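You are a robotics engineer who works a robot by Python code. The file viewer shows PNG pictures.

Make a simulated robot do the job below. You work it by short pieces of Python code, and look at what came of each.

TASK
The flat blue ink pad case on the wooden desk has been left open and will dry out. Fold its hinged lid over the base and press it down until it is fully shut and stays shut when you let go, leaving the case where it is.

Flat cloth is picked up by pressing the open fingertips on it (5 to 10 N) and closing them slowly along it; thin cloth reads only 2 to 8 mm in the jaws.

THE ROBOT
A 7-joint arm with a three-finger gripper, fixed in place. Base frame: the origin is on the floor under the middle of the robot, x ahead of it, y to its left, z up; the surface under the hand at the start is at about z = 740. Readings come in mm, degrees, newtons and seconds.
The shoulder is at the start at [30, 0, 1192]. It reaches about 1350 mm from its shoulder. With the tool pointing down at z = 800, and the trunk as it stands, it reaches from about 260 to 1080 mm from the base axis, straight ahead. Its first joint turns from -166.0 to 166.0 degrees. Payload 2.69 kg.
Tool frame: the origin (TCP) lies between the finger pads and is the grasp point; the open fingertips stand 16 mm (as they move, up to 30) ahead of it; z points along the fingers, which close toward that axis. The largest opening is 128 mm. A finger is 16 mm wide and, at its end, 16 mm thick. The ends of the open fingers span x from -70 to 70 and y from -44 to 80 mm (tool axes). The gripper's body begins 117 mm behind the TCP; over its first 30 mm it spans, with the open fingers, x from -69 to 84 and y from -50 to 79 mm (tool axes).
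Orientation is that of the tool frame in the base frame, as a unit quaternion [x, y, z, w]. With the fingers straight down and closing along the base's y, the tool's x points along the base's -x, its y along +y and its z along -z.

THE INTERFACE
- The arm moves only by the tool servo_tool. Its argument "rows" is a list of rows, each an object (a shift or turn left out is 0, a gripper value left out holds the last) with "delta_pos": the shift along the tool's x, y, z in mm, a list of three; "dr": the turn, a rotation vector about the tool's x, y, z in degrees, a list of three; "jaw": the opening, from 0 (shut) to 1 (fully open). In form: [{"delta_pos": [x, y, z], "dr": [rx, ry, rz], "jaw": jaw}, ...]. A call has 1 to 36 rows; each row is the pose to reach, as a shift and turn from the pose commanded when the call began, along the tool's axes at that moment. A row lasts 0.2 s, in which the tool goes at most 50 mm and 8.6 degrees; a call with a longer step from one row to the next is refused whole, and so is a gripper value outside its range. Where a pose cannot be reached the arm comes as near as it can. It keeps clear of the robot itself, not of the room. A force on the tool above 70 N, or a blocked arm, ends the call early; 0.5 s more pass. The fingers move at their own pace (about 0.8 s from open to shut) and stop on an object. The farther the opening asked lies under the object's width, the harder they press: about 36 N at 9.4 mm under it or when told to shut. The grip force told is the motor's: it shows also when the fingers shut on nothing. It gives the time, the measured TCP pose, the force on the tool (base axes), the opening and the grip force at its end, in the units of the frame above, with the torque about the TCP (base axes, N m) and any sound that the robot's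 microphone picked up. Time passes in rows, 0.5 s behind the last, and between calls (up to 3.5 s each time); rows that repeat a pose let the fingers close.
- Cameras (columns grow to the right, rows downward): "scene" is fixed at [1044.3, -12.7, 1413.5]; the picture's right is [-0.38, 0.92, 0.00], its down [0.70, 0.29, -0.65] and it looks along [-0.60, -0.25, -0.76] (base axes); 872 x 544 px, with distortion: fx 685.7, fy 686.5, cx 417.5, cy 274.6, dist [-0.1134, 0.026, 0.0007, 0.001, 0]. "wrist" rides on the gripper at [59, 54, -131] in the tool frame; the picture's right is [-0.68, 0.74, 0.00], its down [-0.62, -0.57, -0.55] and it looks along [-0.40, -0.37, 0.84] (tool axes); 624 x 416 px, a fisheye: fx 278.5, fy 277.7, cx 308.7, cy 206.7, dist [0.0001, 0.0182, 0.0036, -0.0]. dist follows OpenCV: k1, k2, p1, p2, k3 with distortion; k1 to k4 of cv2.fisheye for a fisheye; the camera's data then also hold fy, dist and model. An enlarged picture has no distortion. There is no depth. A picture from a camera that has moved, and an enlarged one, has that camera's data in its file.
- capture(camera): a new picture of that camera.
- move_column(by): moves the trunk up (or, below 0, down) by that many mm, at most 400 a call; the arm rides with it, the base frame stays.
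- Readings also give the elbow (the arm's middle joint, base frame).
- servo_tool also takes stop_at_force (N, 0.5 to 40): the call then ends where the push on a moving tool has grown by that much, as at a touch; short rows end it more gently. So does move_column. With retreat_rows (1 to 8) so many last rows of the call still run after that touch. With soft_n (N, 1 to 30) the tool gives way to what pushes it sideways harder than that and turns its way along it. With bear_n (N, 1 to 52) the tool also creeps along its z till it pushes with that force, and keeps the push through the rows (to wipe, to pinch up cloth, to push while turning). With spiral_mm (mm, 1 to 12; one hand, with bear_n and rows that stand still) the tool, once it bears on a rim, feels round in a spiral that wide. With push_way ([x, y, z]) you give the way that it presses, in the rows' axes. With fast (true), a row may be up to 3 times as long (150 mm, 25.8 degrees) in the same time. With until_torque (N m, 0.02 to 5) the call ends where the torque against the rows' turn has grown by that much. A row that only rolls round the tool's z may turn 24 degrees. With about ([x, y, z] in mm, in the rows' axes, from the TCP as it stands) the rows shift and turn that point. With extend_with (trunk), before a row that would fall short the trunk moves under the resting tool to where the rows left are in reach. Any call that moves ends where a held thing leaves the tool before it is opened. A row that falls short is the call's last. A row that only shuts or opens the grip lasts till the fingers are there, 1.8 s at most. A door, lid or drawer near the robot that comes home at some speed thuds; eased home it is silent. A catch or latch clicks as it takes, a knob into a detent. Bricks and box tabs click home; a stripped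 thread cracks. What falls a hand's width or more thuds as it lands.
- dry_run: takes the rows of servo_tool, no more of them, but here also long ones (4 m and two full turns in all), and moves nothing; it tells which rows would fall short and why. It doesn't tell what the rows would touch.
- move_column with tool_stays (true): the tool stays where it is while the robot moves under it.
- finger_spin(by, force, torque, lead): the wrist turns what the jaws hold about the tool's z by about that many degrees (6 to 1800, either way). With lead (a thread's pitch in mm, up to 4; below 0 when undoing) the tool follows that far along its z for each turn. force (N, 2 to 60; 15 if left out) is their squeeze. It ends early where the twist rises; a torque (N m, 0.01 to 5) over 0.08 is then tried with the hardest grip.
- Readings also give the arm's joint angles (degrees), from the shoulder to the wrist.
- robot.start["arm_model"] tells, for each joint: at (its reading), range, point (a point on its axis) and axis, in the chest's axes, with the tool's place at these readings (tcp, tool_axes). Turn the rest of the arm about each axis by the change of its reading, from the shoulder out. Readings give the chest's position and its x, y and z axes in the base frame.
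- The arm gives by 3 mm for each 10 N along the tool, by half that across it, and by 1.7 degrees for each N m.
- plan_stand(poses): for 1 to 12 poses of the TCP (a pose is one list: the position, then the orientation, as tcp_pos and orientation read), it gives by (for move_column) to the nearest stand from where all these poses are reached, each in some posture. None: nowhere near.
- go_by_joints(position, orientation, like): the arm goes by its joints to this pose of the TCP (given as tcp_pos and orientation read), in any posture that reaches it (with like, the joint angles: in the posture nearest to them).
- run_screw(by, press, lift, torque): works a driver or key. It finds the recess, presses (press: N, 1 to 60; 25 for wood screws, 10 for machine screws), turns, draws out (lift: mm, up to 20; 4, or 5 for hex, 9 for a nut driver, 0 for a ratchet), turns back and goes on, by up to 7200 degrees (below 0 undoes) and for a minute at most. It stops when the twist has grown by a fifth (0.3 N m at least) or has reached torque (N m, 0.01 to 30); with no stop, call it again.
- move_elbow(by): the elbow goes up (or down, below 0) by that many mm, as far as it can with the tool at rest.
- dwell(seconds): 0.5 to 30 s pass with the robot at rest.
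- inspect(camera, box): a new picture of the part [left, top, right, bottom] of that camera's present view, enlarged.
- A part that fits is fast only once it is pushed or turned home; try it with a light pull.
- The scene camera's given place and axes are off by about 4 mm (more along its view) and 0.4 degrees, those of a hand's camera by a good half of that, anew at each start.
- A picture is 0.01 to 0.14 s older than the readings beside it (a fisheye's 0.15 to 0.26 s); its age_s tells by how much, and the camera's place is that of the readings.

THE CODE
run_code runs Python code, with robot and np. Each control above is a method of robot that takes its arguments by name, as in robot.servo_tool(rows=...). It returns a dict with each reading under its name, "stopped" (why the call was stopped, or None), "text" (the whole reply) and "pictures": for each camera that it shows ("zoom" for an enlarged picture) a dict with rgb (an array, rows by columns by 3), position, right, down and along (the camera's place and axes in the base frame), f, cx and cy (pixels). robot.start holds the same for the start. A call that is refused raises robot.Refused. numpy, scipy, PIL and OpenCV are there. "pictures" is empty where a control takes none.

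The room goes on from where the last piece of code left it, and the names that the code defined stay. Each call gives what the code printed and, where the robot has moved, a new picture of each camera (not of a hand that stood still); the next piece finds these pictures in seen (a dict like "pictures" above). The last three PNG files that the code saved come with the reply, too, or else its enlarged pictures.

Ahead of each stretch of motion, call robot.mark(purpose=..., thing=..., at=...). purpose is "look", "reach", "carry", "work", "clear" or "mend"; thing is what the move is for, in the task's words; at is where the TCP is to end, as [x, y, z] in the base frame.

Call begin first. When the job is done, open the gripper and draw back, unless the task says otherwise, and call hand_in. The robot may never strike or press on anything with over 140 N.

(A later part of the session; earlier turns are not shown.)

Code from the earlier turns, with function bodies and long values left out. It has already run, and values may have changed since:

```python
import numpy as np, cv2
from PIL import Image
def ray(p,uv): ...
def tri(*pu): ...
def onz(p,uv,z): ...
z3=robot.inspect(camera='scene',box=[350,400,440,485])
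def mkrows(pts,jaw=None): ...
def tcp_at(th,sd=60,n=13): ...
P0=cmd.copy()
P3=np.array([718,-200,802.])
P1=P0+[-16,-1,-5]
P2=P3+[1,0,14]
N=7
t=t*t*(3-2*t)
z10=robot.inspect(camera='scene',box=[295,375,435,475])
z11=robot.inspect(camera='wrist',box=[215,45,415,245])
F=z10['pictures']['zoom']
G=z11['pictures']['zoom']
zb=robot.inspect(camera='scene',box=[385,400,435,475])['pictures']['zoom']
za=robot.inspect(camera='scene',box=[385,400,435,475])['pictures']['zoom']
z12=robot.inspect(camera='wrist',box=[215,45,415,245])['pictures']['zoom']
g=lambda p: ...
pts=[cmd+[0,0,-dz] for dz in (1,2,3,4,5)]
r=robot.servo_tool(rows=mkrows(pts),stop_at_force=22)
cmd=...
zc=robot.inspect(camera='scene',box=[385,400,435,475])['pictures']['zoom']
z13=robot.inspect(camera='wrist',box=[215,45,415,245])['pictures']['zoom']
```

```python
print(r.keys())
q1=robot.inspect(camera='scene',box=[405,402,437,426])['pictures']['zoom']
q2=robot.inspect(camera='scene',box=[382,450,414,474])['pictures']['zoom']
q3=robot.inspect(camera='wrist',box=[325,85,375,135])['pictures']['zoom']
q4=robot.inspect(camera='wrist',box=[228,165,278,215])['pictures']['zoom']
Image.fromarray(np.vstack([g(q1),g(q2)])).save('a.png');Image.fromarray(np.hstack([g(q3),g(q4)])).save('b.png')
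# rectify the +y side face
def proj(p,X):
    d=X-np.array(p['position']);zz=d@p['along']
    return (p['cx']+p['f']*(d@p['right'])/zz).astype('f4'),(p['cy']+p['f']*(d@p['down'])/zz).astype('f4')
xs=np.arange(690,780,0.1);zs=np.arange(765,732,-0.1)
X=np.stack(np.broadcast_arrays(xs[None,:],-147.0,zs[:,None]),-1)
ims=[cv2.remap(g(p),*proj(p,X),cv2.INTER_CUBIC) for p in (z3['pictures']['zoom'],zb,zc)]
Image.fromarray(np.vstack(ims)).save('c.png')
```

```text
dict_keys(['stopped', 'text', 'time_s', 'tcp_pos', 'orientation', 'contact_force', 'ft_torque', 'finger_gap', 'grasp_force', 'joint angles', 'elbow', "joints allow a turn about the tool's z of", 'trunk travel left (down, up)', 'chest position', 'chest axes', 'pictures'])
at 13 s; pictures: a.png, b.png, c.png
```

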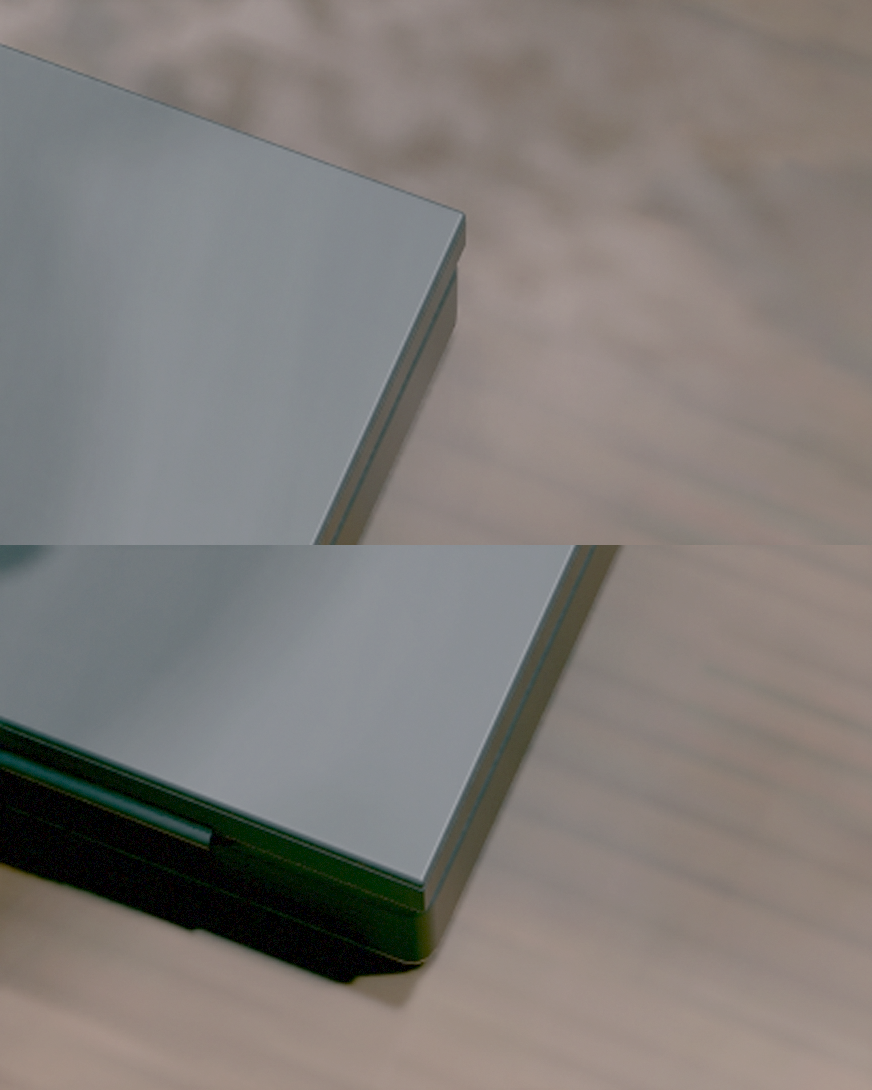

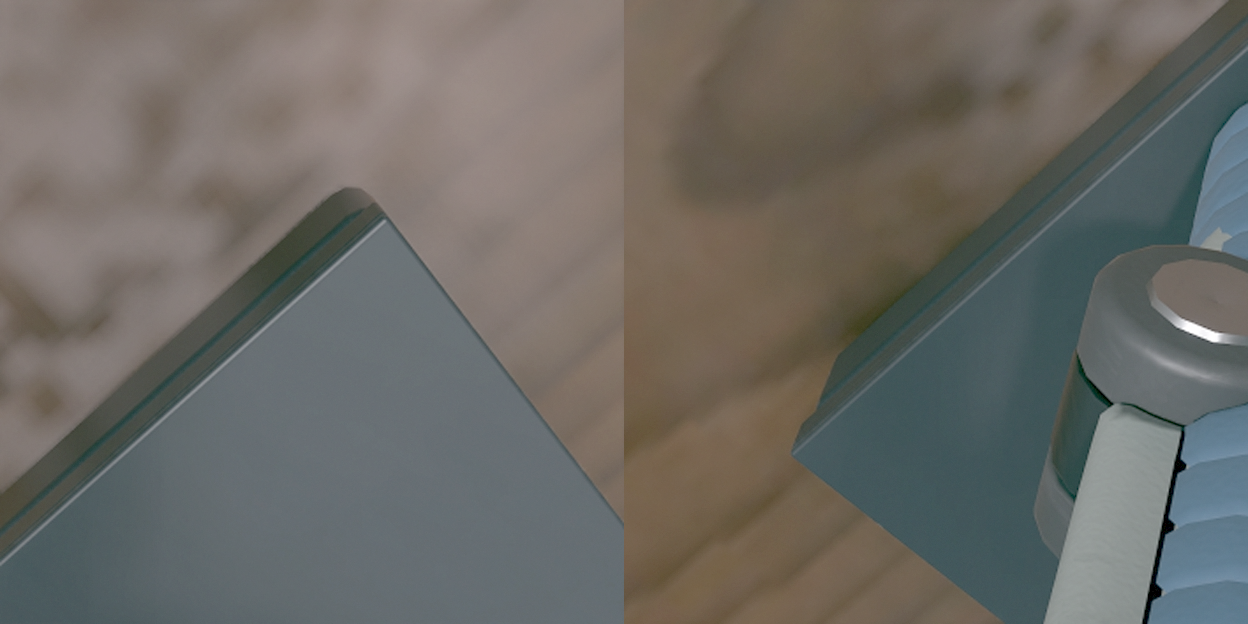

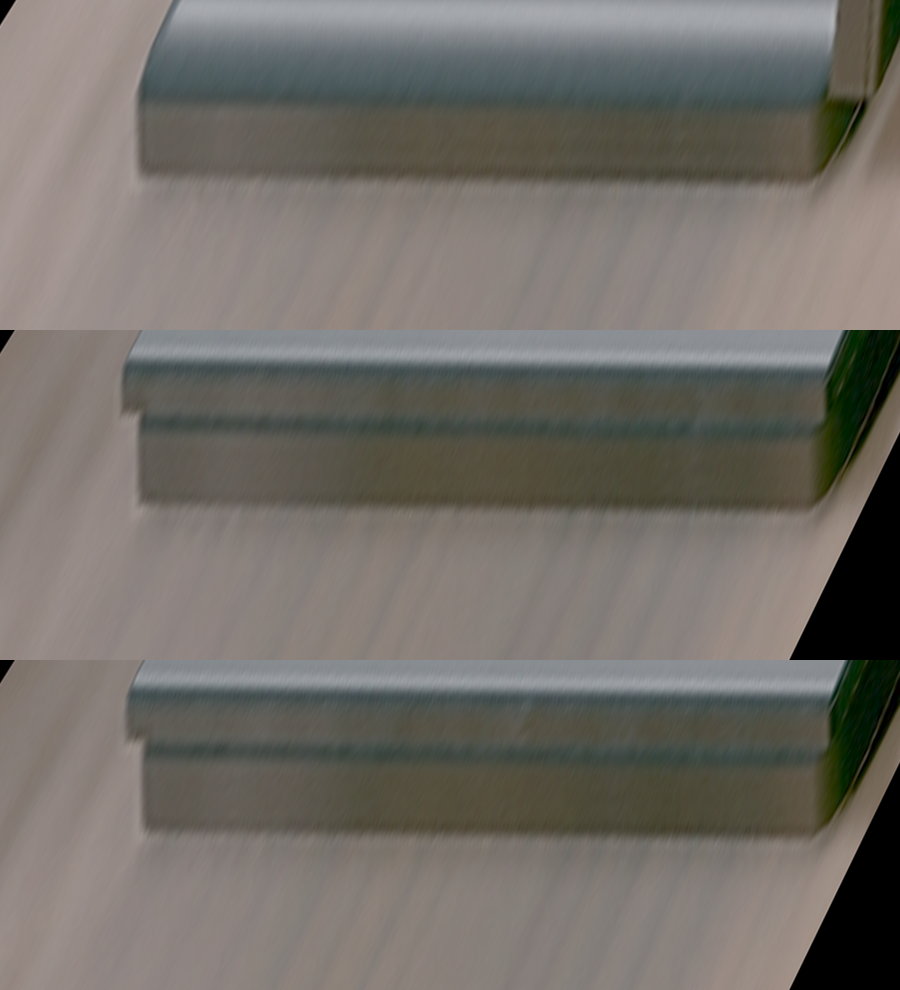

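```python
from scipy.ndimage import gaussian_filter1d as gf
def lidangle(p):
    im=cv2.remap(p['rgb'].astype('f4'),*proj(p,X),cv2.INTER_CUBIC).mean(2)
    out=[]
    for c in range(170,780,60):
        pr=gf(im[:,c:c+40].mean(1),2);dp=np.gradient(pr)
        top=10+np.argmin(dp[10:60]); bot=150+np.argmax(dp[150:200])
        def sub(i):
            a,b,c_=dp[i-1:i+2];return i+0.5*(a-c_)/(a-2*b+c_)
        out.append((xs[c+20],(sub(bot)-sub(top))*0.1))
    out=np.array(out);k=np.polyfit(out[:,0],out[:,1],1)
    return out[:,1].round(2),round(-np.degrees(k[0]),2)
print('before press',lidangle(zb));print('6 N',lidangle(za));print('17 N',lidangle(zc))
```

```text
before press (array([14.63, 14.65, 14.66, 14.65, 14.61, 14.64, 14.6 , 14.62, 14.61,
       14.62, 14.59]), np.float64(0.05))
6 N (array([14.63, 14.63, 14.66, 14.65, 14.63, 14.63, 14.6 , 14.64, 14.62,
       14.62, 14.58]), np.float64(0.04))
17 N (array([14.63, 14.58, 14.62, 14.57, 14.62, 14.59, 14.62, 14.57, 14.62,
       14.62, 14.59]), np.float64(0.0))
at 13 s; pictures: none, as the robot has not moved
```

```python
dz=[4,12,26,46,72,98,120,137,147,150]
pts=[cmd+[0,0,d] for d in dz]
robot.mark(purpose='clear',thing='ink pad case',at=pts[-1].tolist())
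r=robot.servo_tool(rows=mkrows(pts,[0,0,0,1,1,1,1,1,1,1]));print(r['text']);cmd=pts[-1].copy()
zd=robot.inspect(camera='scene',box=[385,400,435,475])['pictures']['zoom']
print('released',lidangle(zd))
ze=robot.inspect(camera='scene',box=[295,375,435,475])['pictures']['zoom']
Image.fromarray(g(ze)).save('a.png')
Image.fromarray(np.vstack([cv2.remap(g(p),*proj(p,X),cv2.INTER_CUBIC) for p in (zc,zd)])).save('b.png')
```

```text
time_s: 15.0
tcp_pos: [718.8, -200.6, 925.1]
orientation: [0.0, 1.0, 0.001, 0.0]
contact_force: [0.3, 0.5, 0.1]
ft_torque: [0.0, 0.0, 0.03]
finger_gap: 127.7
grasp_force: 0.1
joint angles: [16.3, 22.2, 33.0, 84.9, 0.1, 40.0, -16.4]
elbow: [370.5, -101.0, 1566.5]
joints allow a turn about the tool's z of: [180.0, -150.0]
trunk travel left (down, up): [-139.0, 211.0]
chest position: [-0.9, -0.7, 1191.1]
chest axes: [[1.0, -0.0002, -0.0001], [0.0002, 1.0, 0.0], [0.0001, 0.0, 1.0]]
released (array([14.66, 14.66, 14.66, 14.65, 14.61, 14.61, 14.61, 14.54, 14.61,
       14.59, 14.56]), np.float64(0.1))
at 15 s; pictures: scene, wrist, a.png, b.png
```

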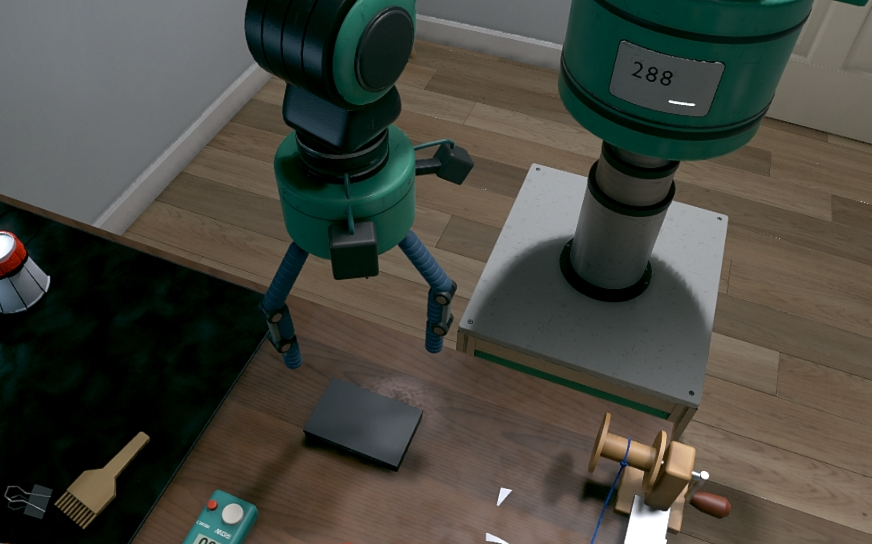

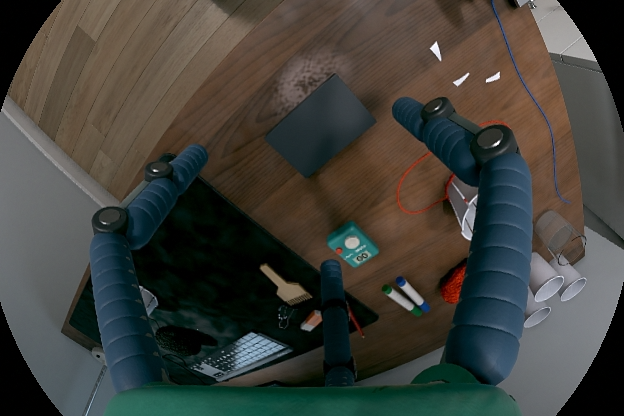

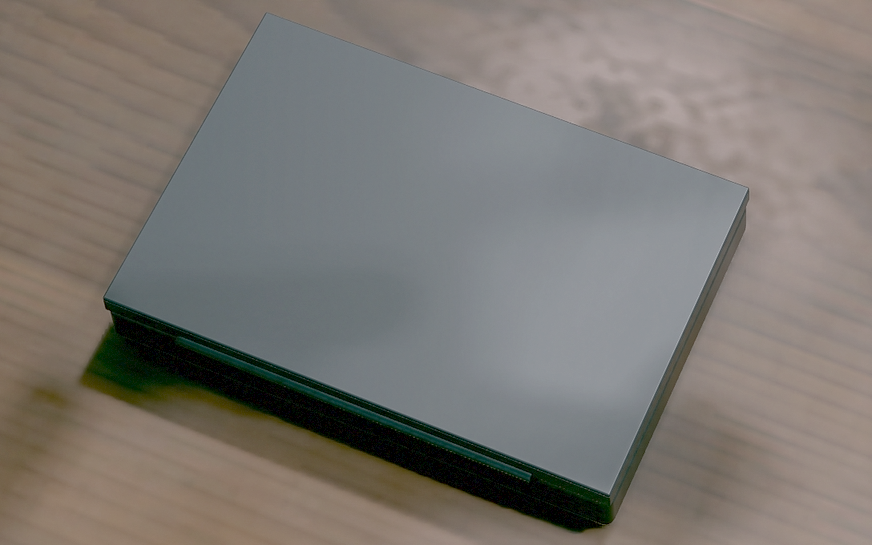

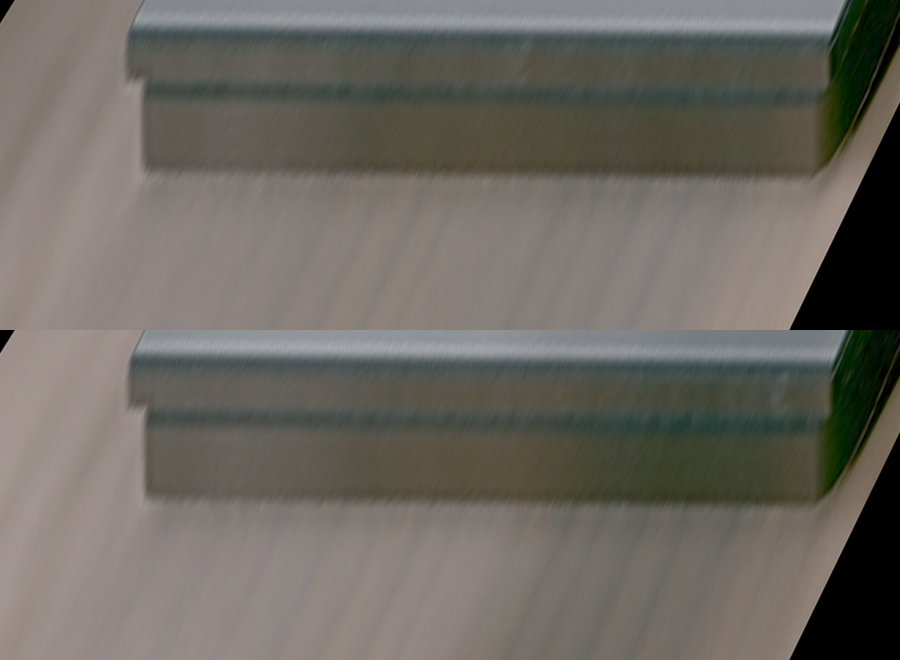

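Request:
hand_in()

```text
Handed in.
```

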